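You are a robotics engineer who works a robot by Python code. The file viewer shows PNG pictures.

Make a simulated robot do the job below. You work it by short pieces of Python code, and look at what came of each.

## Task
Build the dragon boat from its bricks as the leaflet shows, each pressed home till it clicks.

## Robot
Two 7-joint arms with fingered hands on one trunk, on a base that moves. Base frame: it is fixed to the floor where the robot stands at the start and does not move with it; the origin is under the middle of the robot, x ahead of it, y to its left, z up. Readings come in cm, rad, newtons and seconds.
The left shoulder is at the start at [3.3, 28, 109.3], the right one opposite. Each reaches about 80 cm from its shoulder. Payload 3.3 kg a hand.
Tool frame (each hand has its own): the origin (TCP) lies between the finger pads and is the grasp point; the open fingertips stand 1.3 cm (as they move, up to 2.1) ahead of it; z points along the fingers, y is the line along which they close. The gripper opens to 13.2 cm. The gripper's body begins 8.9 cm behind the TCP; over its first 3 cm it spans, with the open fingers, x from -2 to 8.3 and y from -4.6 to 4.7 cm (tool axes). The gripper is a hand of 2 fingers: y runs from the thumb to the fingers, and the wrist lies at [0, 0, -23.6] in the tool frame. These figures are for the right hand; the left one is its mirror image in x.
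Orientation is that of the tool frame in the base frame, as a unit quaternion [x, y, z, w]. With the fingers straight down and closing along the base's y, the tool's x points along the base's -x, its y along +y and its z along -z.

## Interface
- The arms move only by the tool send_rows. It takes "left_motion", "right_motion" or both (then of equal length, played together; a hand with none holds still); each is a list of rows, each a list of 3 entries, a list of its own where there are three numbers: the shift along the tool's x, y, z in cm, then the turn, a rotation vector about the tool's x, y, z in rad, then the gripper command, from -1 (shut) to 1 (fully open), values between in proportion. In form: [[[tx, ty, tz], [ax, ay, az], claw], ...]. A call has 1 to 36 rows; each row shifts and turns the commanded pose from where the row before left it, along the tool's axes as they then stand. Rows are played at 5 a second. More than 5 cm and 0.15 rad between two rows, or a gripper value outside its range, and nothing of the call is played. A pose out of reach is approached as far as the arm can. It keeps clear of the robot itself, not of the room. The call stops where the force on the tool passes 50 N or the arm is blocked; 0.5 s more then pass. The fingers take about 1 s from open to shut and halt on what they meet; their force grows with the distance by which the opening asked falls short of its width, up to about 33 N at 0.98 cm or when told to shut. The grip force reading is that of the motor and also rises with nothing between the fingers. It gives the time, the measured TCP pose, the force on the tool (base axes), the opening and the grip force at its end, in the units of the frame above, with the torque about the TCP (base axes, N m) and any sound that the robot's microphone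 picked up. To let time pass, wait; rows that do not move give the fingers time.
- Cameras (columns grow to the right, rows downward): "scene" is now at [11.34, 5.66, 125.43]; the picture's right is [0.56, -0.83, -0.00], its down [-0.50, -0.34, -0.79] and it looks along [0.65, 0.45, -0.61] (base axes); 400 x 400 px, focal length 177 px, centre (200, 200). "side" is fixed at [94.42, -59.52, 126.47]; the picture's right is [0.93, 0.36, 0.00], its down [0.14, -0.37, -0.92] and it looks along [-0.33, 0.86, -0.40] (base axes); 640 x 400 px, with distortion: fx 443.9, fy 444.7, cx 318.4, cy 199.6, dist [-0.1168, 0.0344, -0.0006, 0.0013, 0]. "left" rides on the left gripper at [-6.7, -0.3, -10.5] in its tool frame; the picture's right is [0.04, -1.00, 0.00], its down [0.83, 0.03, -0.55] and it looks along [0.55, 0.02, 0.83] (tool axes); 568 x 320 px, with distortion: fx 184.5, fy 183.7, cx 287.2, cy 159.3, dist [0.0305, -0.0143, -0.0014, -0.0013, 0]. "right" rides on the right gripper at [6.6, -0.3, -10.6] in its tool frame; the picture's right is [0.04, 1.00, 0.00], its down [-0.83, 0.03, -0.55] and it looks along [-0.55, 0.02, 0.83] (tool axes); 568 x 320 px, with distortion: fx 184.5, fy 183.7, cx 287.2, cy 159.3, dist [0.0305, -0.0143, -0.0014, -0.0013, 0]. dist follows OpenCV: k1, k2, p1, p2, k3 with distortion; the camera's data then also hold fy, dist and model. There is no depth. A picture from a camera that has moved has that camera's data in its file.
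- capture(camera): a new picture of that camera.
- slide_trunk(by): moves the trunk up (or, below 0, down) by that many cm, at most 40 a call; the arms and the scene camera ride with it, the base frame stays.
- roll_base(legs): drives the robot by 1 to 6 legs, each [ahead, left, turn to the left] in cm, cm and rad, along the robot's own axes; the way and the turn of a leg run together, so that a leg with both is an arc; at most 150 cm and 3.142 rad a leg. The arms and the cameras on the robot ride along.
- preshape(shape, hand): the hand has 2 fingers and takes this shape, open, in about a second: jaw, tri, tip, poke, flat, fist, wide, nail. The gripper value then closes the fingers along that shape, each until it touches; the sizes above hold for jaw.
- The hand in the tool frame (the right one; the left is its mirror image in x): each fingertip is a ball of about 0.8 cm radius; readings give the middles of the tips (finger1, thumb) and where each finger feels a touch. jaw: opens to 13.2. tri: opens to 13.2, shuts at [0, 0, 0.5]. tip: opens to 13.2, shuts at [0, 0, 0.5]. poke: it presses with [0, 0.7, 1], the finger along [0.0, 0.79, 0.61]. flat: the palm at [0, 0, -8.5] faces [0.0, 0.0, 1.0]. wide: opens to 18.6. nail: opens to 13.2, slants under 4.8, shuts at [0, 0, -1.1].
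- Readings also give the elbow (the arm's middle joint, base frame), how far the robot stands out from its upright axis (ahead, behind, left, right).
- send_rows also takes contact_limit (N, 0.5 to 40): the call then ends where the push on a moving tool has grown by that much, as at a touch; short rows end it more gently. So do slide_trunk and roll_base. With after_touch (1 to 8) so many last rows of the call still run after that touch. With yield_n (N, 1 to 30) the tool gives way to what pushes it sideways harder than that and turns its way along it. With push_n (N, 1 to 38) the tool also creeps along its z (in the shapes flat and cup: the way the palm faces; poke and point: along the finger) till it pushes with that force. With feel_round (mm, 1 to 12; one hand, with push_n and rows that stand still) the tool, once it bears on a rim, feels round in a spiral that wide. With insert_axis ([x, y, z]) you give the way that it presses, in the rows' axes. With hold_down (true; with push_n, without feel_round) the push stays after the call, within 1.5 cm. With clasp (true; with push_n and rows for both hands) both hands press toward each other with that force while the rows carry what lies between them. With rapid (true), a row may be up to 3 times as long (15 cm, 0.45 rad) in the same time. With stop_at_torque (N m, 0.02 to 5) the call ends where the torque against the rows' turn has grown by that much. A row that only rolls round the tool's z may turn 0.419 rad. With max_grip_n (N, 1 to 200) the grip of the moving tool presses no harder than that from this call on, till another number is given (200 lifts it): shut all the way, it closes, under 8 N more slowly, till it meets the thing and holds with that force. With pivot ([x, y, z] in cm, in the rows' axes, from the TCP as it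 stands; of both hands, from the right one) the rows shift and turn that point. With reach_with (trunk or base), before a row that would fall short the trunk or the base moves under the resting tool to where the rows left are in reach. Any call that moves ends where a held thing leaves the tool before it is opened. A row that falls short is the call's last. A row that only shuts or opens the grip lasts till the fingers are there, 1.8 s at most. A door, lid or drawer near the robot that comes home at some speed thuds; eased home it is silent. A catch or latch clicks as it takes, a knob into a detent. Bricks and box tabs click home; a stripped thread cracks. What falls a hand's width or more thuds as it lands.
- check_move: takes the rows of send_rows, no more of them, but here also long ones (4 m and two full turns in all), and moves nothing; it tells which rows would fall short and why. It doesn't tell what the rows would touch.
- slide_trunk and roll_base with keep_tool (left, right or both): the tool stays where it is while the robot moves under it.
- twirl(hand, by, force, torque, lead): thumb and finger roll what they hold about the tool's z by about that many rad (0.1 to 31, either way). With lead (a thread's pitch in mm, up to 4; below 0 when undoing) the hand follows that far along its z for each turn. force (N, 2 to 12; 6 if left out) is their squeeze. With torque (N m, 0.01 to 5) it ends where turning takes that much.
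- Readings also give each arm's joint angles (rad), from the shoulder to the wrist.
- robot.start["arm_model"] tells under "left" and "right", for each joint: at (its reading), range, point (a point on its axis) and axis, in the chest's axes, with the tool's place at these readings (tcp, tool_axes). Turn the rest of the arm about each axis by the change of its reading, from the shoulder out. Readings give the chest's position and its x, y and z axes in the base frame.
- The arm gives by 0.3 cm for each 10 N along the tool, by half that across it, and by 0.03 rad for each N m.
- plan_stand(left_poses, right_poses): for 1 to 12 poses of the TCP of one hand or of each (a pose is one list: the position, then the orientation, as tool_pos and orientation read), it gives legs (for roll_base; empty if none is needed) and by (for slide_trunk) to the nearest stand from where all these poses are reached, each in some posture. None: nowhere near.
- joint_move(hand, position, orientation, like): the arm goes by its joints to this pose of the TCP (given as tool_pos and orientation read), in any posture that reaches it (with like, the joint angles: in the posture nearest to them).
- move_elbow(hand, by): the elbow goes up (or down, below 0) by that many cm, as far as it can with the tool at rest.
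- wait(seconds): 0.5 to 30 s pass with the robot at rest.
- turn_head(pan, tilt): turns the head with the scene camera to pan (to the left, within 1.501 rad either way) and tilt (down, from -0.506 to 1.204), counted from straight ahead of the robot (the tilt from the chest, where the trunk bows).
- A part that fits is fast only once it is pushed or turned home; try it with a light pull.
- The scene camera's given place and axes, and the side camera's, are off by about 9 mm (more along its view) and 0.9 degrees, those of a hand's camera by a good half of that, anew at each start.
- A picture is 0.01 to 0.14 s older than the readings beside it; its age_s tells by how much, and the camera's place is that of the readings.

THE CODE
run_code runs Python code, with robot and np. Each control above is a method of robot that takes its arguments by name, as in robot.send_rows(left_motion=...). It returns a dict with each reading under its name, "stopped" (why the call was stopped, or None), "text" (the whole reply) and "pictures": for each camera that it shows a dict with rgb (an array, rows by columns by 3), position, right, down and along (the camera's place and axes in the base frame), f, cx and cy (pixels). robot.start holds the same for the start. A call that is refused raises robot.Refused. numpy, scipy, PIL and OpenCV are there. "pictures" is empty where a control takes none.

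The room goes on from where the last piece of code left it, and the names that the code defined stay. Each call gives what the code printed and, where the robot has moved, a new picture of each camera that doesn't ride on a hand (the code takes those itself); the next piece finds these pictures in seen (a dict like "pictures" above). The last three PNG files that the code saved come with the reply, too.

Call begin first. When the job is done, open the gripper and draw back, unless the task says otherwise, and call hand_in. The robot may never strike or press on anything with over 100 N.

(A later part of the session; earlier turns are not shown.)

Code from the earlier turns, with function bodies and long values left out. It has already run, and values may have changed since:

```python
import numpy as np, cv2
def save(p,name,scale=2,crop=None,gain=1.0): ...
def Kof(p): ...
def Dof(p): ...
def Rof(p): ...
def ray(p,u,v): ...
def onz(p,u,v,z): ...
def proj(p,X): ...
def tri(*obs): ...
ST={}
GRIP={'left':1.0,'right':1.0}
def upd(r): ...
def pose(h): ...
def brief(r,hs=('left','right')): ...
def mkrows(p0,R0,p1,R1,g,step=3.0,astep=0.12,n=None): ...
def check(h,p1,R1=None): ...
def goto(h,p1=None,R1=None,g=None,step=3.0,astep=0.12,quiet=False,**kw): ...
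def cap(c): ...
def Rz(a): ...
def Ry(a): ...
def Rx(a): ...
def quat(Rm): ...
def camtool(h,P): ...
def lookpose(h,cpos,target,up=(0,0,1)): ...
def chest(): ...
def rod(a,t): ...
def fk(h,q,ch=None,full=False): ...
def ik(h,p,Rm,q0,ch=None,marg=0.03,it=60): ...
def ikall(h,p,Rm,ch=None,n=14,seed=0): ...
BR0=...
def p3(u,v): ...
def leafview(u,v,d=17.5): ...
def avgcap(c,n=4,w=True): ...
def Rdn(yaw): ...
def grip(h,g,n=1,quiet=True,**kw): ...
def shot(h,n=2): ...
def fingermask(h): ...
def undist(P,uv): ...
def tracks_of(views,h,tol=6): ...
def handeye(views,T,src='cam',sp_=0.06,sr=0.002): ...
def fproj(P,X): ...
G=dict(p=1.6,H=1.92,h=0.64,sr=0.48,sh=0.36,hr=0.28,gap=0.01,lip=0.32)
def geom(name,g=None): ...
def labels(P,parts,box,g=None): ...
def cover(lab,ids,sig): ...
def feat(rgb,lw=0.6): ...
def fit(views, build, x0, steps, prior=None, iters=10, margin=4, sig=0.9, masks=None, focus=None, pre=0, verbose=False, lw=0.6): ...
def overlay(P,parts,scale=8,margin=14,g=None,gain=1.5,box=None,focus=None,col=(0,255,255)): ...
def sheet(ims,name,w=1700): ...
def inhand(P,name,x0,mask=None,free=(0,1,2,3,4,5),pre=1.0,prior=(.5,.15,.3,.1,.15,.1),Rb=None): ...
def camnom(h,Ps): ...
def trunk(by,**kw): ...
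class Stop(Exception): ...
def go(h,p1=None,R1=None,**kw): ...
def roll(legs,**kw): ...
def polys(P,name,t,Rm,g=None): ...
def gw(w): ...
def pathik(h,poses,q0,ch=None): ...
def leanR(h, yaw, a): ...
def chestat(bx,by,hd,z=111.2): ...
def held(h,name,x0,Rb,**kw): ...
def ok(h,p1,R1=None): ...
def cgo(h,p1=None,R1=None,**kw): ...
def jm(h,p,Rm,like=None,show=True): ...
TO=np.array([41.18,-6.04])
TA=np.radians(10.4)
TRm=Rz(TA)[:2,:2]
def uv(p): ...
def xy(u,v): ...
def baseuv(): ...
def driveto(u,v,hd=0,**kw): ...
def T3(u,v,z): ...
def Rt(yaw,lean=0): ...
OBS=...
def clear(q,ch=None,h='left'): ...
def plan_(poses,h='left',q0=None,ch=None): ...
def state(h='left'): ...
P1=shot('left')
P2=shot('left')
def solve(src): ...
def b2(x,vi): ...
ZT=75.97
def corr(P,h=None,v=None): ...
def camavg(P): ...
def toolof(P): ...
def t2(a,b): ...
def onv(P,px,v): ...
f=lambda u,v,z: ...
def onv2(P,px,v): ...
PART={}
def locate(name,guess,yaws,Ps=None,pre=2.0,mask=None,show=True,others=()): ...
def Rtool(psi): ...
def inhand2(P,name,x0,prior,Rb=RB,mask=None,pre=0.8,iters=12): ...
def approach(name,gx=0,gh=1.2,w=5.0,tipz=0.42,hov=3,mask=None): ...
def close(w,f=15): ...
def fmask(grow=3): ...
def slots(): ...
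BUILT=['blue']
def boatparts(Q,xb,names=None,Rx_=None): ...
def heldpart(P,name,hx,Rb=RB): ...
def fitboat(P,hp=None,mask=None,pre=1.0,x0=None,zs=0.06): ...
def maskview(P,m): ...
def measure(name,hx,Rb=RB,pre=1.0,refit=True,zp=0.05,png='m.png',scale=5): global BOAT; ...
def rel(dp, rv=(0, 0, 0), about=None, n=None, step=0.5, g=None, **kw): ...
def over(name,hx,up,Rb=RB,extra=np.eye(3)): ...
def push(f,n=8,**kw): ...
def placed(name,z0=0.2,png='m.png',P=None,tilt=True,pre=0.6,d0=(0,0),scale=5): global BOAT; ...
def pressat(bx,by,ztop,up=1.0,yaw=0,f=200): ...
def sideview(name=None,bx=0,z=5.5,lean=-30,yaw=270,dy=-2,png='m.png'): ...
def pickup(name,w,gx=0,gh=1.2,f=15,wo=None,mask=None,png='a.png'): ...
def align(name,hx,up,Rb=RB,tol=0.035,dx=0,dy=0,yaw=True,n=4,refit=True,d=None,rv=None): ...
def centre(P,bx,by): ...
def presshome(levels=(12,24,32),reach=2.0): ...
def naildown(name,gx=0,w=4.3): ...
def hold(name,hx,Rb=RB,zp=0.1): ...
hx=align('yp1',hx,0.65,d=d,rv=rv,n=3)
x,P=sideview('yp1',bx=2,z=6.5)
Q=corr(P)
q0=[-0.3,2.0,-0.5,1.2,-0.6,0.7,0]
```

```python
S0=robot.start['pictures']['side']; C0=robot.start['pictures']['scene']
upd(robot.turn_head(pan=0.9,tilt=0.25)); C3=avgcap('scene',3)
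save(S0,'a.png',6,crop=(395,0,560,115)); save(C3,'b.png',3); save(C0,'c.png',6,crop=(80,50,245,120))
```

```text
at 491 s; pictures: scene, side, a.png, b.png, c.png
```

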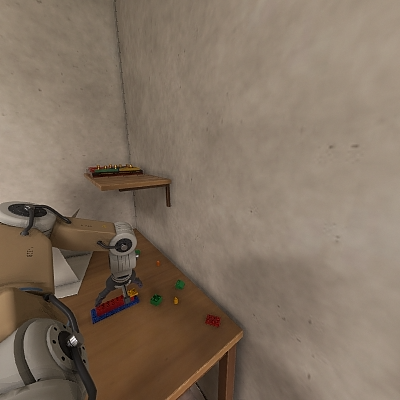

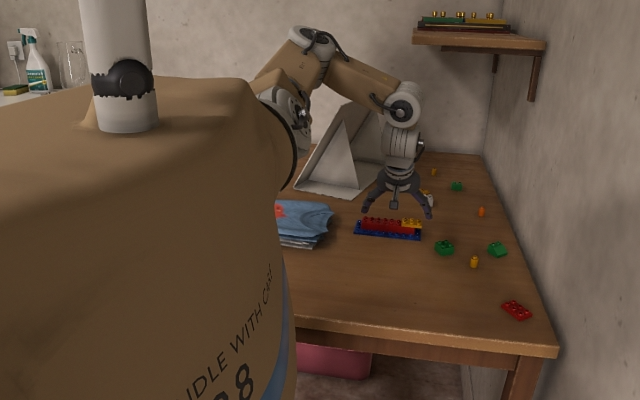

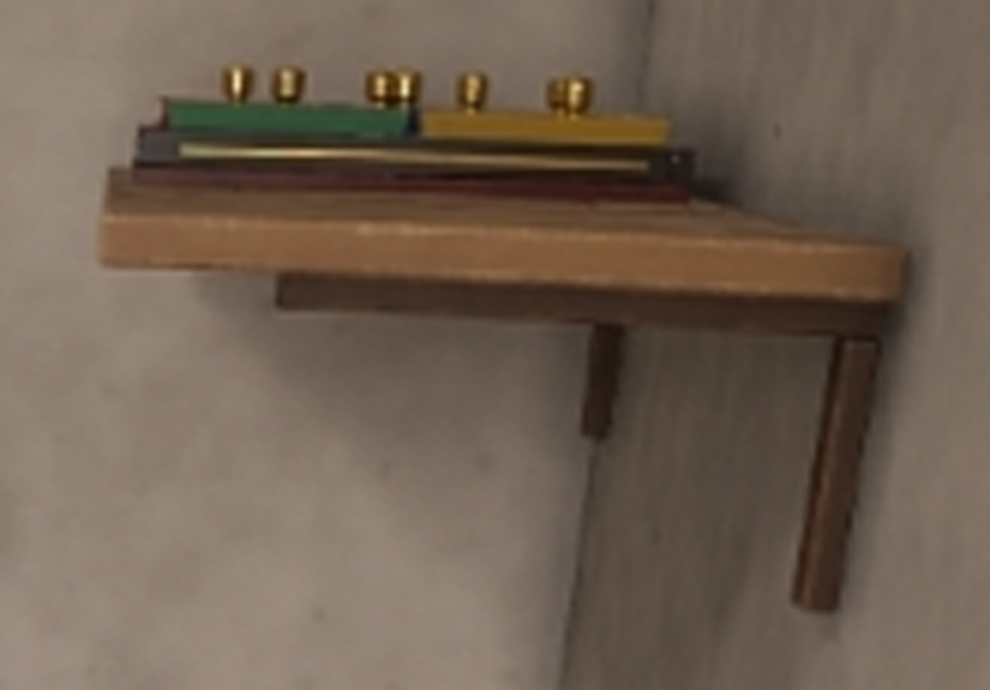

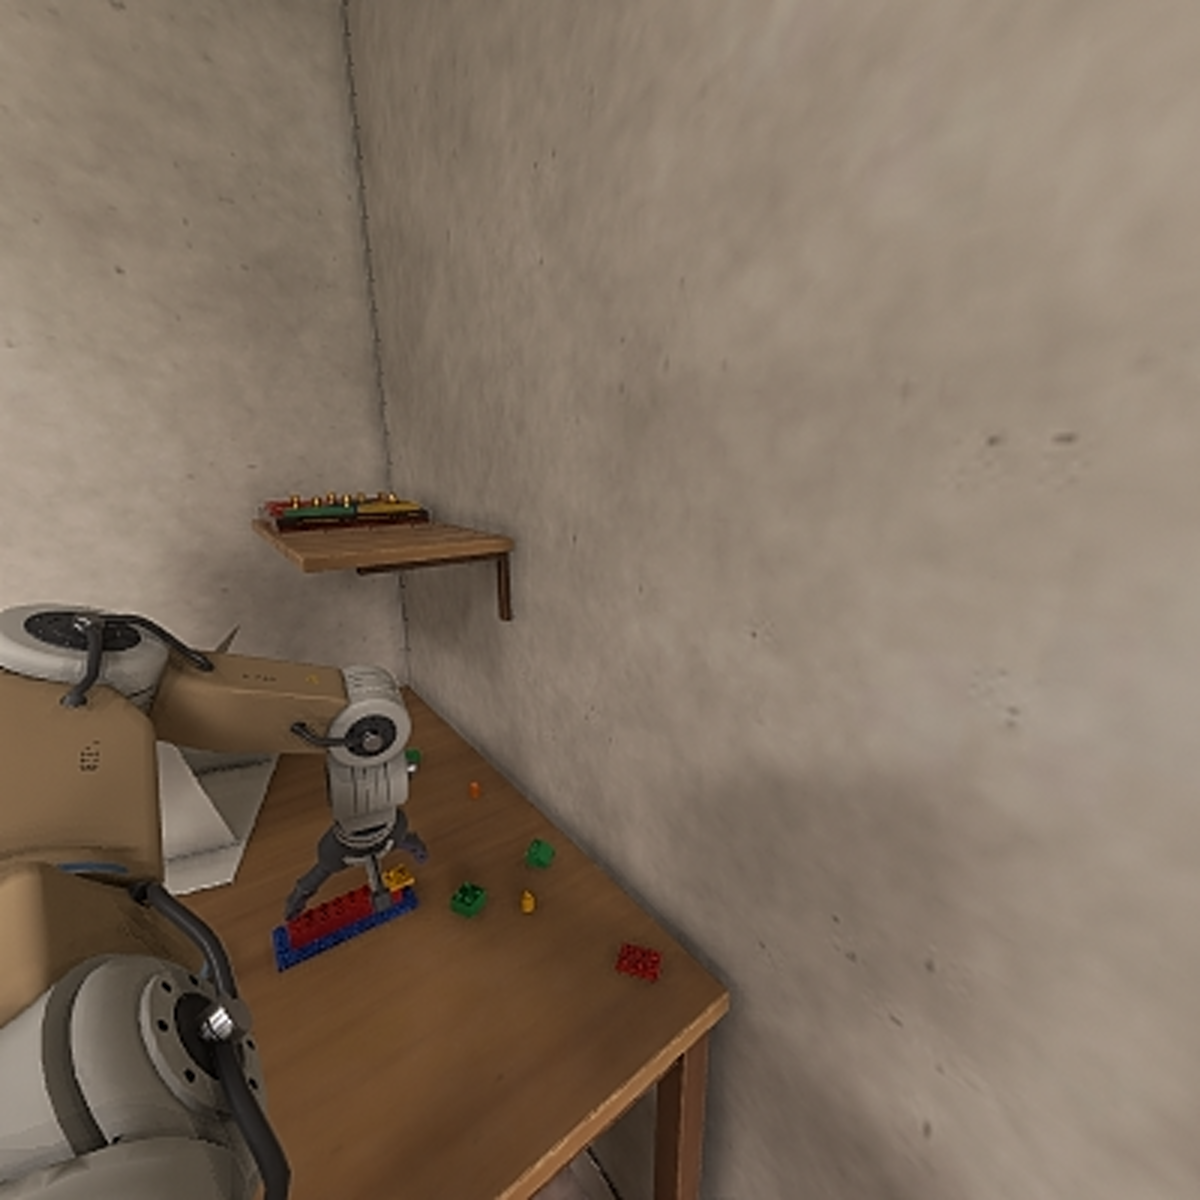

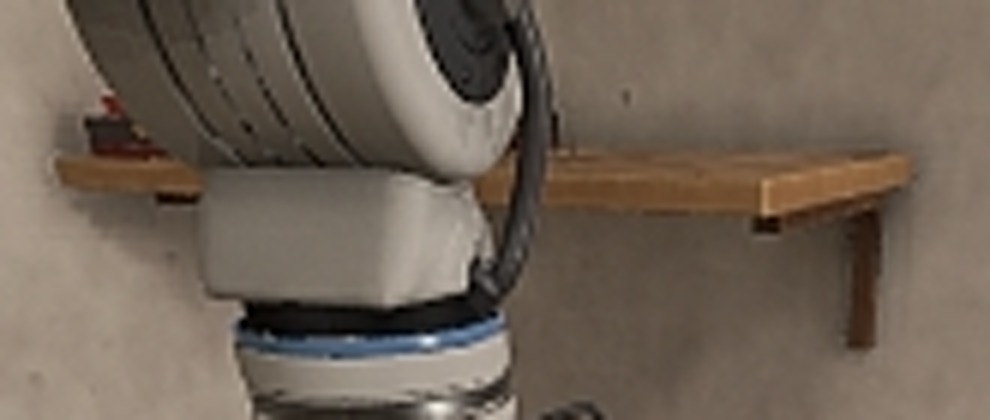

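```python
def t3(s,c3,c0):
    X,e=tri((S0,395+s[0]/6,s[1]/6),(C3,c3[0]/3,c3[1]/3),(C0,80+c0[0]/6,50+c0[1]/6)); return uv(X).round(1),round(X[2],1),e
print('front bottom',t3((102,265),(305,572),(762,215)))
print('back bottom',t3((905,302),(513,550),(912,180)))
print('strut tip',t3((278,307),(360,575),(755,235)))
print('post bottom',t3((815,610),(505,620),(860,348)))
print('table corner',uv(onz(C3,730/3,993/3,ZT)))
```

```text
front bottom (array([44.1, 45.8]), np.float64(118.9), [0.71, 0.73, 0.04])
back bottom (array([73.6, 44.8]), np.float64(118.9), [0.62, 0.76, 0.19])
strut tip (array([51.2, 49.1]), np.float64(117.1), [0.72, 0.7, 0.04])
post bottom (array([73.1, 47.9]), np.float64(106.6), [0.66, 0.69, 0.06])
table corner [70.897 -2.566]
at 491 s; pictures: none, as the robot has not moved
```

```python
OBS.update(wall=([72.8,-300,0],[99,300,300]),shelf=([43.5,44.5,118.3],[74,110,123]),strut=([50.5,47.5,116.5],[74,51.5,119]),post=([70.5,47,106],[74,51.5,118]))
for zt in(102,105):
  for bv in(-14,-17,-19,-21):
    ch=chestat(*xy(36,bv),TA,zt); print('trunk',zt,'base v',bv)
    plan_([(T3(49,62.5,79.5),Rt(150)),(T3(49,62.5,75.7),Rt(150))],q0=[-0.3,2.0,-0.5,1.2,-0.6,0.7,-0.5],ch=ch)
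ch=chestat(*xy(36,-14),TA,103); print('g3')
plan_([(T3(60.5,68,80),Rt(180,-30)),(T3(60.5,68,77.3),Rt(180,-30))],q0=[-0.3,2.0,-0.5,1.2,-0.6,0.7,0],ch=ch)
plan_([(T3(54,79.5,80),Rt(80,40)),(T3(54,79.5,77.3),Rt(80,40))],q0=[-0.3,2.0,-0.5,1.2,-0.6,0.7,-1.5],ch=ch)
```

```text
trunk 102 base v -14
[49.  62.5] 79.5 e 0.0 m 0.47 [ 0.05  2.1  -1.03  1.11 -0.7   0.92 -0.82] (-1.3, 'shelf')
[49.  62.5] 75.7 e 0.0 m 0.55 [ 0.06  2.02 -1.02  1.11 -0.69  0.83 -0.82] (0.0, 'shelf')
trunk 102 base v -17
[49.  62.5] 79.5 e 0.01 m 0.55 [-0.17  2.01 -0.97  0.85 -0.6   1.09 -0.82] (1.5, 'strut')
[49.  62.5] 75.7 e 0.01 m 0.63 [-0.2   1.94 -0.93  0.85 -0.58  1.01 -0.8 ] (3.5, 'shelf')
trunk 102 base v -19
[49.  62.5] 79.5 e 0.01 m 0.62 [-0.33  1.95 -0.96  0.66 -0.39  1.23 -0.68] (3.3, 'strut')
[49.  62.5] 75.7 e 0.01 m 0.65 [-0.39  1.89 -0.93  0.69 -0.28  1.15 -0.59] (3.7, 'leaflet')
trunk 102 base v -21
[49.  62.5] 79.5 e 0.07 m 0.24 [-0.66  1.78 -0.79  0.27  0.04  1.45 -0.33] (3.6, 'leaflet')
[49.  62.5] 75.7 e 0.13 m 0.25 [-0.9   1.75 -0.56  0.29  0.05  1.37 -0.33] (3.5, 'leaflet')
trunk 105 base v -14
[49.  62.5] 79.5 e 0.0 m 0.53 [ 0.01  2.04 -1.01  1.11 -0.67  0.86 -0.8 ] (-2.6, 'shelf')
[49.  62.5] 75.7 e 0.0 m 0.62 [ 0.    1.95 -0.99  1.09 -0.66  0.79 -0.8 ] (-1.2, 'shelf')
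trunk 105 base v -17
[49.  62.5] 79.5 e 0.01 m 0.61 [-0.23  1.96 -0.92  0.85 -0.58  1.03 -0.79] (0.6, 'shelf')
[49.  62.5] 75.7 e 0.02 m 0.68 [-0.3   1.88 -0.85  0.84 -0.53  0.97 -0.76] (2.3, 'shelf')
trunk 105 base v -19
[49.  62.5] 79.5 e 0.01 m 0.64 [-0.42  1.9  -0.9   0.67 -0.34  1.17 -0.63] (2.5, 'strut')
[49.  62.5] 75.7 e 0.02 m 0.6 [-0.55  1.84 -0.84  0.67 -0.17  1.11 -0.49] (3.7, 'leaflet')
trunk 105 base v -21
[49.  62.5] 79.5 e 0.14 m 0.24 [-0.91  1.76 -0.57  0.28  0.04  1.39 -0.33] (3.6, 'leaflet')
[49.  62.5] 75.7 e 0.39 m 0.03 [-1.12  1.74 -0.36  0.33  0.02  1.29 -0.34] (3.6, 'leaflet')
g3
[60.5 68. ] 80.0 e 0.02 m 0.58 [ 0.06  1.78 -0.86  0.61 -0.31  1.12 -0.14] (1.6, 'leaflet')
[60.5 68. ] 77.3 e 0.02 m 0.56 [ 0.03  1.72 -0.86  0.6  -0.24  1.09 -0.11] (1.1, 'leaflet')
[54.  79.5] 80.0 e 0.0 m 0.64 [-0.16  1.93 -0.92  0.95 -0.31  0.24 -1.84] (1.4, 'shelf')
[54.  79.5] 77.3 e 0.01 m 0.69 [-0.25  1.87 -0.86  0.93 -0.28  0.21 -1.82] (3.0, 'shelf')
at 491 s; pictures: none, as the robot has not moved
```

```python
LEAF=(np.array([43.0,52.5]),np.radians(-7))
def clear(q,ch=None,h='left'):
    p,Rm,pts,_=fk(h,q,ch,True); sx=-1 if h=='left' else 1
    caps=[(pts[1],pts[3],7),(pts[3],pts[4],6.5),(pts[4],pts[5],6.5),(pts[5],p-Rm[:,2]*13,5),(p+Rm@[sx*6.7,0,-11],p+Rm@[sx*6.7,0,-12],2.5),(p+Rm@[0,5,-5],p+Rm@[0,-5,-5],2)]
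    best={}
    for a,b,r in caps:
        W=np.linspace(a,b,8); X=np.c_[(W[:,:2]-TO)@TRm,W[:,2]]; Xl=np.c_[(W[:,:2]-LEAF[0])@Rz(LEAF[1])[:2,:2],W[:,2]]
        for n,(lo,hi) in OBS.items():
            Y=Xl if n=='leaflet' else X
            d=np.linalg.norm(np.maximum(0,np.maximum(lo-Y,Y-np.array(hi))),axis=1).min()-r; best[n]=min(best.get(n,99),d)
    n=min(best,key=best.get); return round(float(best[n]),1),n
OBS['leaflet']=([-1,-0.5,76],[18.5,44,103])
cgo('left',T3(52,14,85),Rt(200,-10),g=gw(4)); state()
driveto(28,-38)
g=xy(66,7.5); plan_([(np.r_[g,81],Rt(180,-20)),(np.r_[g,78],Rt(180,-20)),(T3(56,12,78),Rt(180,-20))])
```

```text
uv [52.13 14.04] 84.77 q [0.03, 1.869, -0.106, 2.084, -1.199, 0.063, 0.892] clear (18.0, 'wall') w 3.97
roll [75.85, -38.28, 0.185] None []
base uv (array([ 28.28 , -37.969]), np.float64(0.19971920992022926)) stands out [32.6, 31.0, 63.0, 77.4]
[66.   7.5] 81.0 e 0.02 m 0.45 [-0.57  2.01  0.21  2.06 -0.74 -0.12  0.7 ] (6.3, 'wall')
[66.   7.5] 78.0 e 0.0 m 0.45 [-0.7   2.05  0.18  2.03 -0.6  -0.17  0.69] (6.2, 'wall')
[56. 12.] 78.0 e 0.01 m 0.3 [ 0.15  1.95 -0.77  2.21 -0.5  -0.19  0.41] (16.2, 'wall')
at 496 s; pictures: scene, side
```

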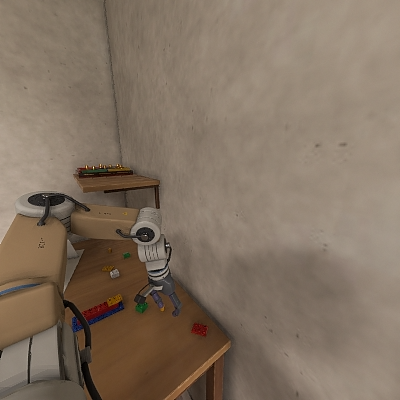

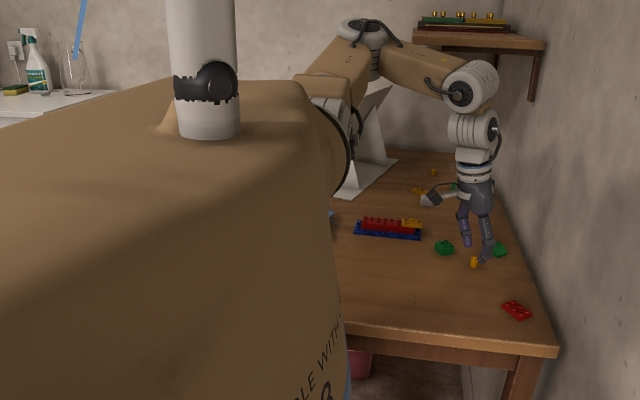

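```python
cgo('left',T3(65,7.5,81.5),Rt(180,-20),g=gw(7),step=1.5); state()
P=shot('left'); x=locate('rp',xy(66,7.5),[TA+np.radians(a) for a in(-70,-50)],Ps=[P]); save(P,'l.png',2)
```

```text
uv [64.97  7.56] 81.26 q [-0.517, 1.95, 0.218, 2.107, -0.822, -0.136, 0.698] clear (7.5, 'wall') w 6.92
rp [104.532  13.293  -0.769] uv [65.801  7.579] yawT -54.4 res 3.5
at 499 s; pictures: scene, side, loc.png, l.png
```

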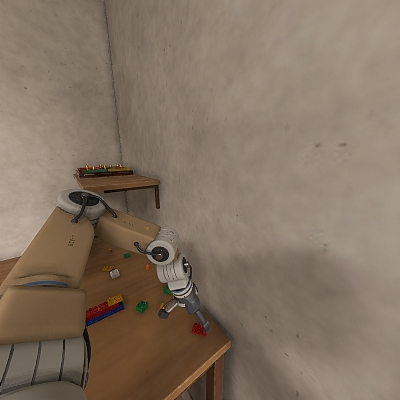

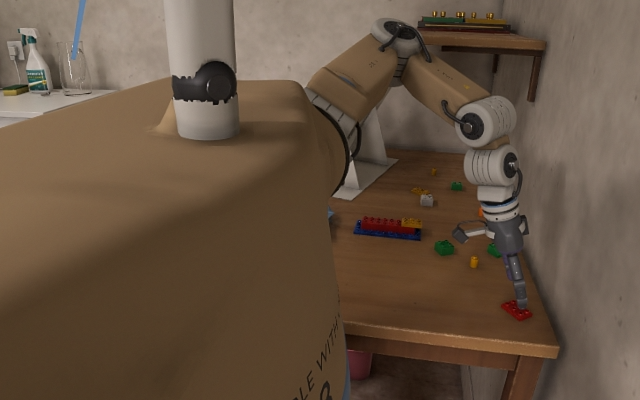

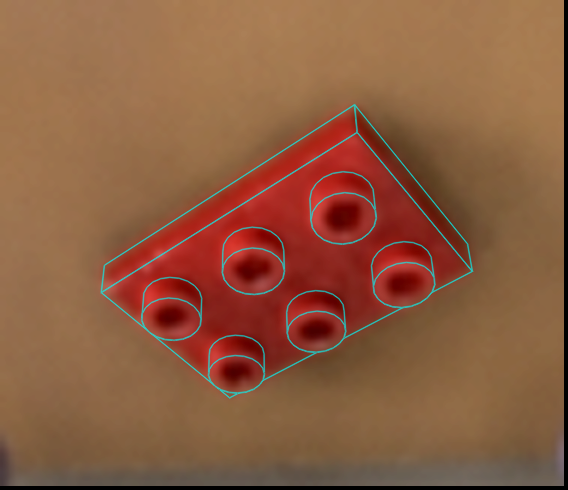

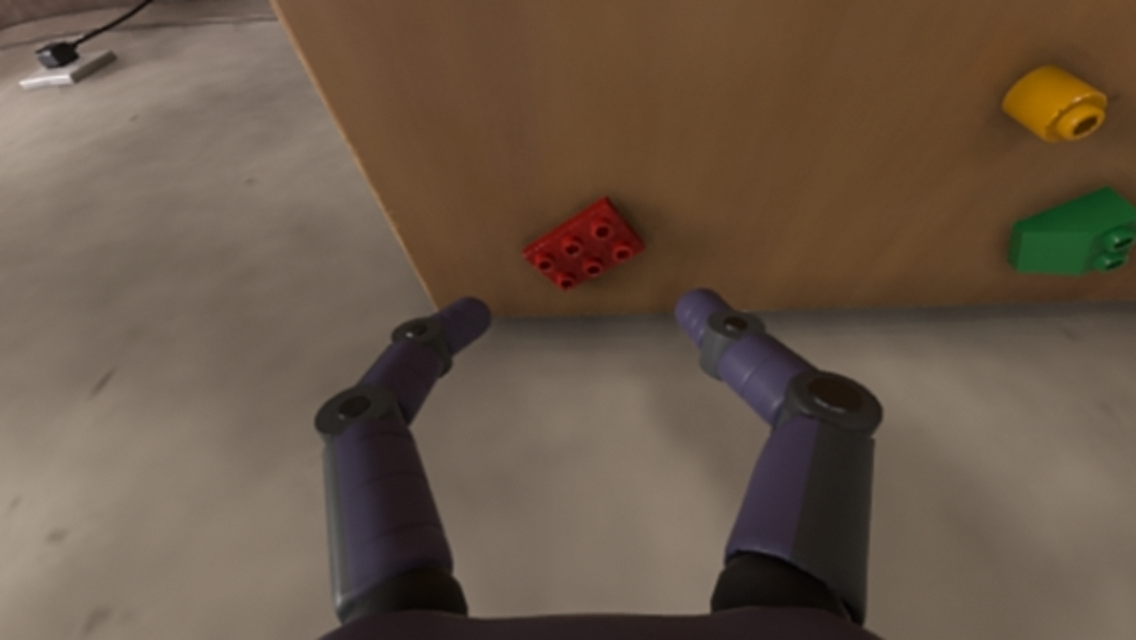

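```python
def slide(name,Rm,dest,ztop,f=3.5,step=0.5,w=0.15):
    x=PART[name]; pg=np.r_[x[:2],ZT+ztop+0.8]-Rm[:,2]*0.45
    cgo('left',pg+[0,0,1.2],Rm,g=gw(w),step=1); grip('left',gw(w),3)
    r=goto('left',pg-[0,0,0.9],Rm,step=0.1,contact_limit=2.5)
    if not r['stopped']: raise Stop('no touch')
    p,R0=pose('left'); p1=p+np.r_[np.array(dest)-x[:2],0]; ok('left',p1)
    rows=[[[0,0,0],[0,0,0],GRIP['left']]]*3+mkrows(p,R0,p1,R0,GRIP['left'],step=step)
    r=upd(robot.send_rows(left_motion=rows[:36],push_n=f)); brief(r,('left',))
    go('left',pose('left')[0]+[0,0,0.6],None,step=0.2)
    go('left',pose('left')[0]+[0,0,2.5],None,step=1,g=gw(7)); grip('left',gw(7),2)
    return locate(name,dest,[x[2]])
x=slide('rp',Rt(215,-22),xy(54,13),1.07); state()
```

```text
t=505.8 stopped=stopped in row 18 (left hand): the force on the tool changed by as much as was asked; the commanded pose now lies on the row's line, as far along as the tool got
  left p=[104.43, 13.19, 78.22] q=[0.904, 0.381, 0.177, -0.074] F=[0.1, -0.3, -0.1] T=[-0.02, 0.0, -0.02] w=0.0 gf=32.8
  | left joints allow a turn about the tool's z of: [4.538, -1.396]
  | stopped in row 18 (left hand): the force on the tool changed by as much as was asked; the commanded pose now lies on the row's line, as far along as the tool got
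t=512.1 stopped=None
  left p=[92.12, 16.33, 78.15] q=[0.904, 0.381, 0.181, -0.073] F=[2.5, -0.5, 7.0] T=[0.0, -0.04, 0.0] w=0.0 gf=32.9
  | left joints allow a turn about the tool's z of: [4.189, -1.745]
rp [92.204 16.71  -0.797] uv [54.292 13.165] yawT -56.1 res 3.0
uv [53.92 13.02] 80.81 q [0.068, 2.019, -0.574, 2.417, -0.757, -0.44, 1.267] clear (15.8, 'wall') w 6.93
at 515 s; pictures: scene, side, loc.png
```

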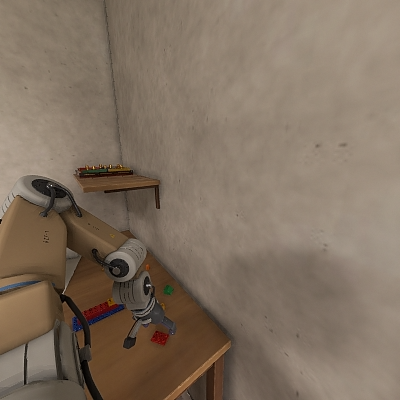

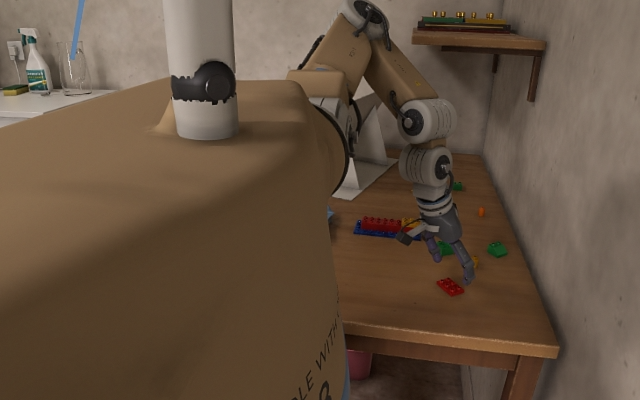

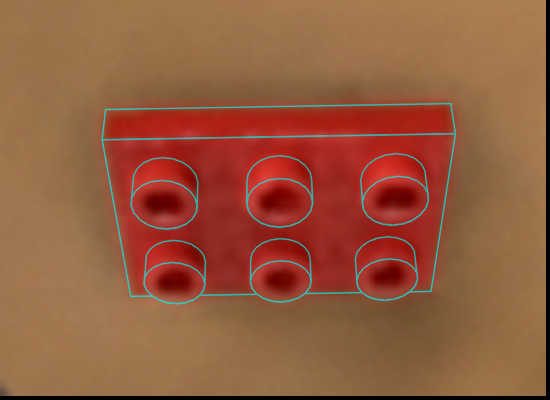

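```python
cgo('left',T3(56,18,84),Rt(180,-15),g=gw(6))
driveto(33,-30); state()
plan_([(T3(64.5,31,82),Rt(150,-22)),(T3(66.5,30.5,77.3),Rt(130,-25))])
cgo('left',T3(64.5,31,82),Rt(150,-22),step=1.5); state()
P=shot('left'); x=locate('g2',xy(66.5,30.3),[TA+np.radians(a) for a in(-70,-50)],Ps=[P]); save(P,'l.png',2)
```

```text
roll [78.64, -29.36, 0.182] None []
base uv (array([ 32.635, -29.699]), np.float64(0.027831871380982136)) stands out [29.5, 30.1, 63.1, 77.4]
uv [60.75 25.96] 84.19 q [0.187, 2.115, -0.689, 2.028, -0.621, 0.183, 0.377] clear (10.6, 'wall') w 5.91
[64.5 31. ] 82.0 e 0.0 m 0.65 [-0.    1.91 -0.58  1.52 -0.57  0.55 -0.38] (5.4, 'wall')
[66.5 30.5] 77.3 e 0.01 m 0.4 [-0.75  1.89 -0.08  1.21 -0.36  0.8  -0.64] (1.8, 'wall')
uv [64.34 30.91] 81.92 q [-0.019, 1.957, -0.625, 1.552, -0.475, 0.553, -0.332] clear (5.6, 'wall') w 5.97
g2 [101.77   35.248  -1.032] uv [67.048 29.672] yawT -69.5 res 5.0
at 521 s; pictures: scene, side, loc.png, l.png
```

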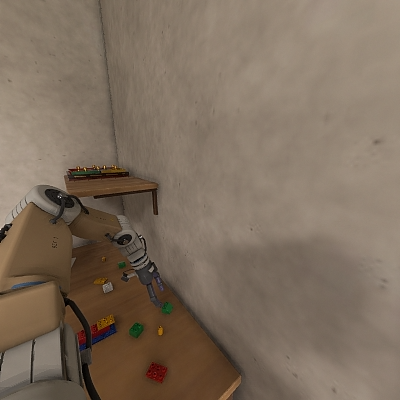

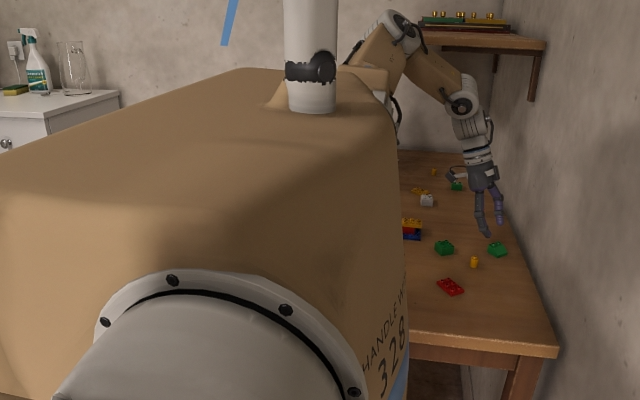

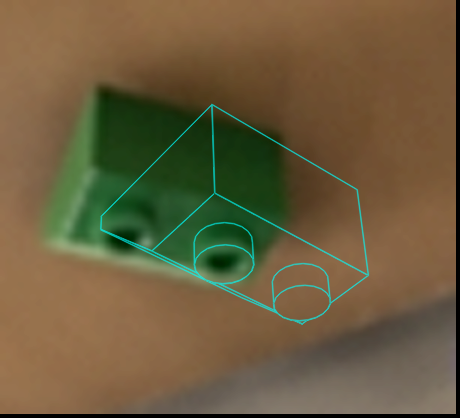

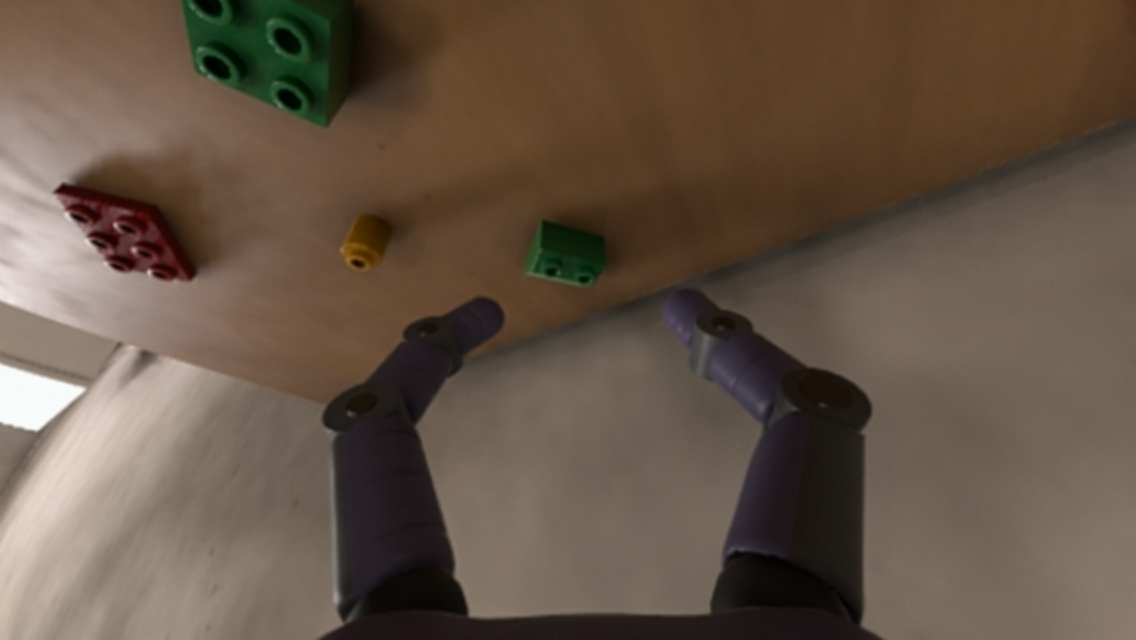

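```python
Q=corr(P); a=onz(Q,553/2,270/2,ZT+2.37); b_=onz(Q,587/2,278/2,ZT+2.37); d_=(b_-a)[:2]; print(np.linalg.norm(d_)); ex=np.array([d_[1],-d_[0]]);ex/=np.linalg.norm(ex); c=(a+b_)[:2]/2+ex*0.8; print(uv(c),np.degrees(np.arctan2(ex[1],ex[0])-TA))
x=locate('g2',c,[np.arctan2(ex[1],ex[0])],Ps=[P,P1,P2],pre=0.8)
```

```text
1.6305114996450198
[65.869 29.181] -52.42493667440738
g2 [100.903  34.521  -0.741] uv [66.064 29.114] yawT -52.9 res 10.1
at 521 s; pictures: loc.png
```

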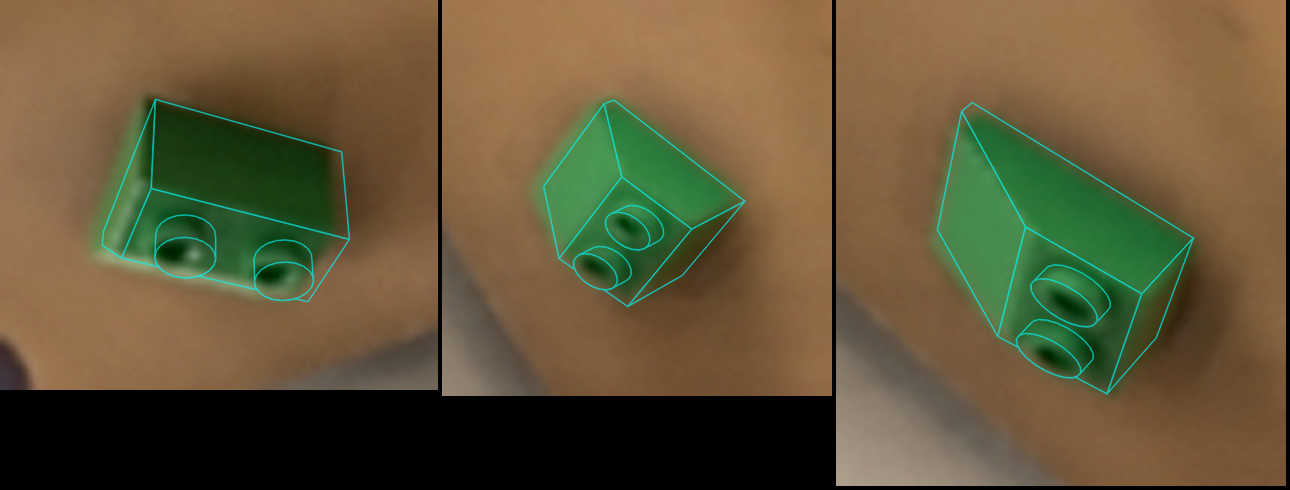

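```python
def leanpick(name,Rm,gx,w,gh=1.05,wo=None,f=15,hov=2.5,refit=True):
    x=PART[name]; tgt=lambda x:np.r_[x[:2]+gx*np.array([np.cos(x[2]),np.sin(x[2])]),ZT+gh]-Rm[:,2]*0.45
    cgo('left',tgt(x)+[0,0,hov],Rm,g=gw(wo or w+1.5),step=1); grip('left',GRIP['left'],2); state()
    if refit: x=locate(name,x,[x[2]],pre=1.0,mask=fmask(0))
    cgo('left',tgt(x),Rm,step=0.4,contact_limit=3)
    close(w,f); p0=pose('left')[0]
    go('left',p0+[0,0,1.0],Rm,step=0.4); P=shot('left'); save(P,'a.png',4,crop=(190,90,400,230),gain=1.3); return p0[2]
def setdown(z0,wo=5.0):
    p=pose('left')[0]
    if p[2]>z0+0.7: go('left',[p[0],p[1],z0+0.6],None,step=0.5,contact_limit=3)
    r=goto('left',[p[0],p[1],z0-0.5],None,step=0.08,contact_limit=2.5,quiet=True)
    if not r['stopped']: raise Stop('no touch')
    w=ST['left_width']; grip('left',gw(w+0.9),3); grip('left',gw(wo),2)
    go('left',pose('left')[0]+[0,0,3],None,step=0.7)
z0=leanpick('g2',Rt(180-52.9,-25),-0.6,3.2)
```

```text
uv [65.83 29.74] 79.9 q [-0.49, 1.939, -0.304, 1.316, -0.37, 0.82, -0.663] clear (2.5, 'wall') w 4.72
g2 [100.807  34.428  -0.741] uv [65.953 29.04 ] yawT -52.9 res 2.2
closed w 2.85 gf 15.0 [[0.0, 2.08, 0.5], [-0.03, -2.08, 0.36]] [[0.0, 1.58, 0.56], [0.06, -1.47, 0.44]] F [-0.3, -0.2, 0.0]
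at 528 s; pictures: scene, side, loc.png, a.png
```

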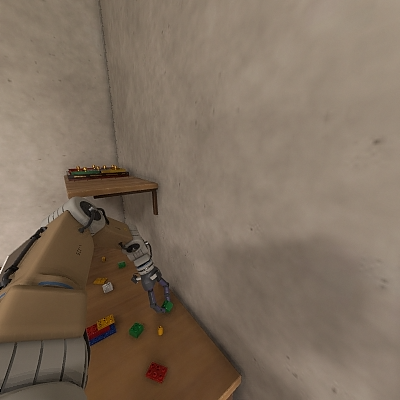

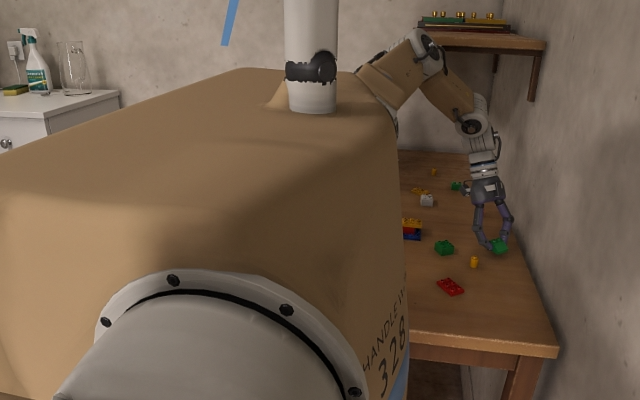

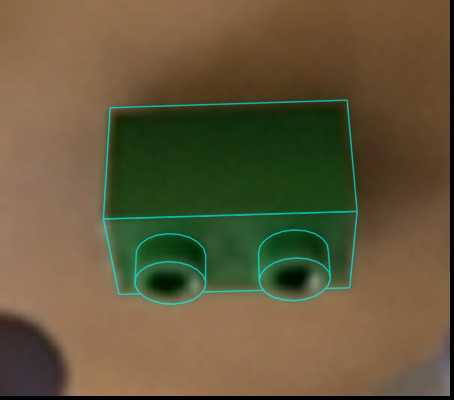

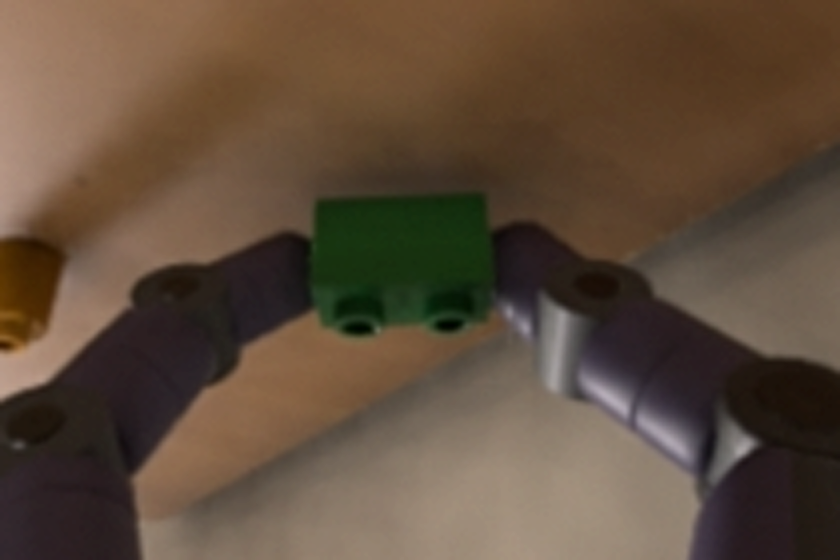

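```python
go('left',pose('left')[0]+[0,0,2.6],None,step=0.7)
driveto(14,-37); state()
cgo('left',T3(43,20,z0+1.5),Rt(160,-25),step=1,astep=0.06)
setdown(z0,6); state()
x=locate('g2',xy(43.6,19.8),[TA+np.radians(-20)],pre=1)
```

```text
roll [61.62, -40.3, 0.184] None []
base uv (array([ 13.92 , -37.387]), np.float64(0.1424234304071469)) stands out [37.8, 28.4, 72.8, 77.3]
uv [47.18 22.49] 81.01 q [-0.41, 1.958, -0.361, 1.349, -0.393, 0.82, -0.672] clear (12.6, 'shirt') w 2.85
t=537.6 stopped=stopped in row 11 (left hand): the force on the tool changed by as much as was asked; the commanded pose now lies on the row's line, as far along as the tool got
  left p=[79.63, 21.14, 77.5] q=[0.973, -0.083, 0.217, 0.017] F=[-0.1, 0.5, 1.3] T=[0.04, -0.02, -0.03] w=2.8 gf=15.4
  | left_touch: [[0.01, 1.58, 0.44], [0.0, -1.62, 0.45]]
  | left joints allow a turn about the tool's z of: [3.142, -3.316]
  | stopped in row 11 (left hand): the force on the tool changed by as much as was asked; the commanded pose now lies on the row's line, as far along as the tool got
uv [42.67 19.73] 80.31 q [0.272, 2.026, -1.025, 1.888, -0.267, 0.288, -0.12] clear (6.4, 'shirt') w 6.02
g2 [80.554 20.953 -0.171] uv [43.599 19.442] yawT -20.2 res 2.5
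at 543 s; pictures: scene, side, loc.png
```

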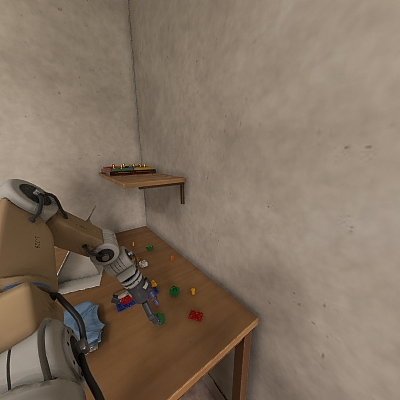

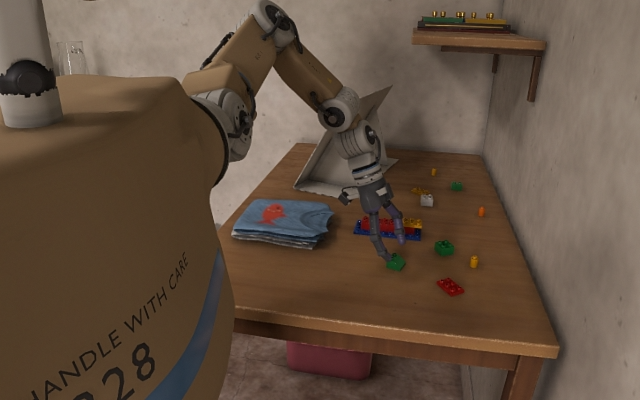

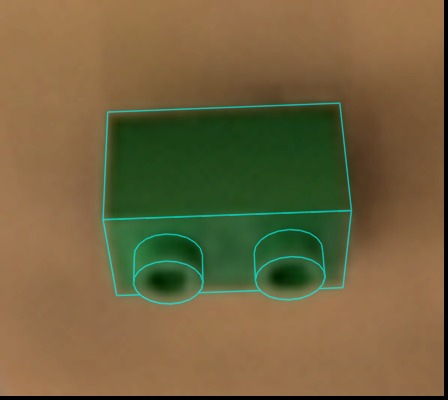

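```python
q0=[0.3,1.9,-1.0,1.9,-0.3,-0.6,-1.5]
for bv,pl in[(-36,[(T3(50,42,86),Rt(90,40))]),(-27,[(T3(51,53,82),Rt(90,40)),(T3(51,55,77.3),Rt(90,40)),(T3(49,62.5,78),Rt(90,40)),(T3(38,46,78),Rt(90,40)),(T3(65.8,50,77.3),Rt(40,35))]),(-14.5,[(T3(60.5,68,80),Rt(180,-25)),(T3(60.5,68,77.3),Rt(180,-25)),(T3(54,79.5,80),Rt(85,45)),(T3(54,79.5,77.3),Rt(85,45))])]:
    print('base v',bv); plan_(pl,q0=q0,ch=chestat(*xy(36,bv),TA,104))
```

```text
base v -36
[50. 42.] 86.0 e 0.01 m 0.27 [ 0.46  2.3  -1.03  1.9  -0.85 -0.23 -1.56] (15.7, 'shelf')
base v -27
[51. 53.] 82.0 e 0.01 m 0.38 [ 0.34  2.19 -1.06  1.79 -0.72 -0.26 -1.56] (8.3, 'shelf')
[51. 55.] 77.3 e 0.01 m 0.52 [ 0.3   2.05 -1.11  1.66 -0.64 -0.3  -1.61] (9.0, 'shelf')
[49.  62.5] 78.0 e 0.0 m 0.61 [ 0.22  1.96 -1.15  1.27 -0.49 -0.04 -1.77] (7.6, 'shelf')
[38. 46.] 78.0 e 0.0 m 0.22 [ 0.25  2.35 -1.7   2.18  0.01 -0.53 -1.68] (3.4, 'shirt')
[65.8 50. ] 77.3 e 0.01 m 0.46 [-0.07  2.11 -0.99  1.56  0.03  0.07 -2.22] (4.0, 'wall')
base v -14.5
[60.5 68. ] 80.0 e 0.02 m 0.45 [-0.41  1.76 -0.58  0.49 -0.1   1.19  0.07] (5.1, 'shelf')
[60.5 68. ] 77.3 e 0.03 m 0.42 [-0.66  1.71 -0.39  0.45  0.04  1.17  0.17] (7.1, 'shelf')
[54.  79.5] 80.0 e 0.02 m 0.5 [-0.66  2.05 -0.96  1.03  0.    0.12 -1.31] (1.3, 'shelf')
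[54.  79.5] 77.3 e 0.02 m 0.63 [-0.53  1.91 -0.75  0.98 -0.23  0.07 -1.59] (2.7, 'shelf')
at 543 s; pictures: none, as the robot has not moved
```

```python
cgo('left',T3(40,22,88),Rt(130,0)); 
driveto(36,-37); state()
cgo('left',T3(52,36,90),Rt(90,15)); state()
cgo('left',T3(50,43,92),Rt(90,40)); state()
trunk(-6.5); state()
driveto(36,-28); state()
P=shot('left'); Pfar=P; save(P,'l.png',2.5)
```

```text
roll [83.11, -35.91, 0.177] None []
base uv (array([ 35.849, -36.948]), np.float64(-0.25864702618442975)) stands out [32.0, 30.6, 67.1, 77.4]
uv [61.49 22.21] 88.01 q [-0.15, 2.342, -0.55, 1.812, -0.62, 0.565, -0.48] clear (4.9, 'wall') w 6.02
uv [52.11 36.05] 89.85 q [-0.056, 2.393, -1.031, 1.7, -0.387, 0.435, -1.422] clear (9.2, 'shelf') w 6.02
uv [50.1  42.92] 92.22 q [-0.063, 2.403, -1.094, 1.834, -0.382, -0.113, -1.379] clear (10.2, 'strut') w 6.02
trunk None [-33.1, 42.9] [85.13, -35.65, 105.06] [0.9796, 0.1804, -0.0882] [28.0, 30.6, 81.6, 77.4] [82.61, 45.13, 85.48] [107.77, -102.24, 97.58] [83.11, -35.91, 0.177]
uv [49.99 42.85] 85.48 q [0.089, 2.37, -1.101, 1.841, -0.473, -0.14, -1.445] clear (15.4, 'shelf') w 6.02
roll [81.4, -27.39, 0.185] None []
base uv (array([ 35.705, -28.26 ]), np.float64(0.19971920992022926)) stands out [28.0, 30.5, 81.7, 77.3]
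uv [50.03 51.74] 85.54 q [0.087, 2.368, -1.098, 1.84, -0.473, -0.14, -1.443] clear (8.0, 'shelf') w 6.02
at 553 s; pictures: scene, side, l.png
```

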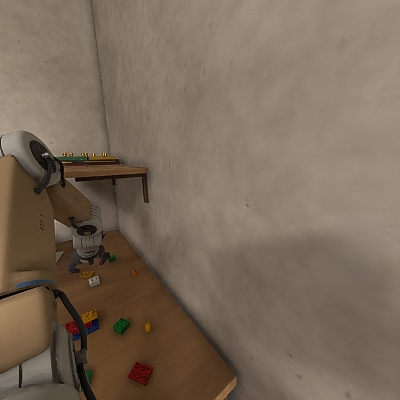

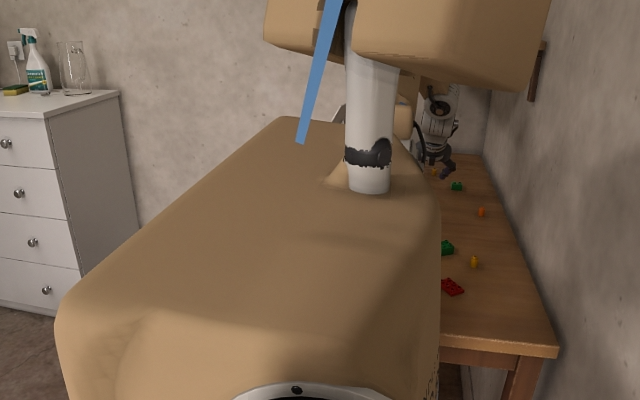

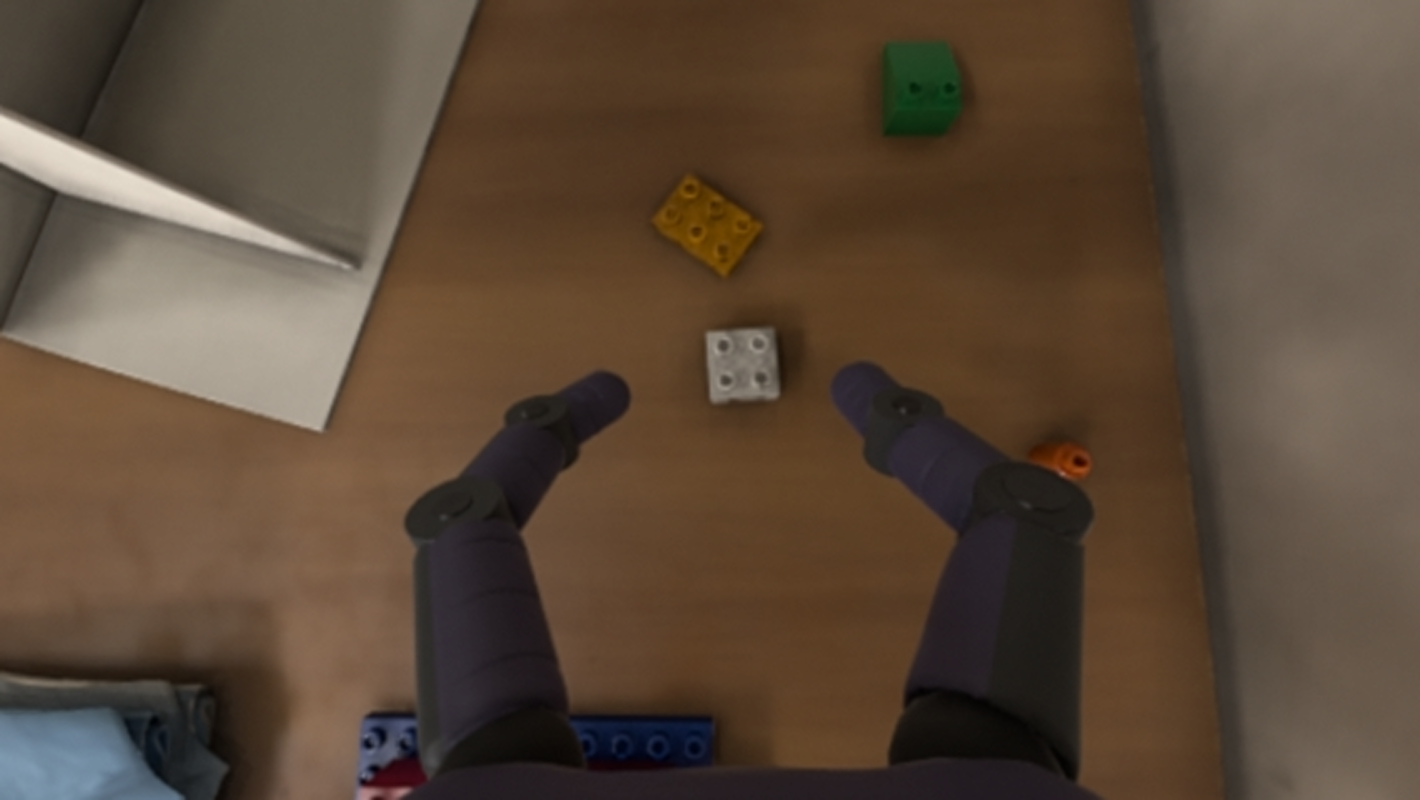

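```python
Q=corr(Pfar); m=fmask(0); ims=[]
def locpx(name,P,px,z,yawsT,mask=None,pre=1.5,more=()):
    g=onz(corr(P),px[0],px[1],ZT+z); x=locate(name,g,[TA+np.radians(a) for a in yawsT],Ps=[P,*more],pre=pre,mask=mask,show=False)
    return overlay(corr(P),[(name,np.r_[x[:2],ZT],Rz(x[2]))],scale=8,margin=8)
ims.append(locpx('white',Pfar,(742/2.5,363/2.5),1.9,[0]))
ims.append(locpx('yp2',Pfar,(708/2.5,224/2.5),.6,[-40]))
ims.append(locpx('g3',Pfar,(918/2.5,82/2.5),.8,[90]))
ims.append(locpx('cone',Pfar,(1076/2.5,461/2.5),2.37,[0],mask=m,pre=0.8))
sheet(ims,'loc.png')
```

```text
white [81.262 56.506  0.224] uv [50.714 54.283] yawT 2.4 res 3.1
yp2 [78.41  63.634 -0.474] uv [49.196 61.808] yawT -37.6 res 2.6
g3 [87.976 72.68   1.684] uv [60.238 68.979] yawT 86.1 res 2.5
cone [96.353 54.339  0.221] uv [65.166 49.427] yawT 2.3 res 3.0
at 553 s; pictures: loc.png
```

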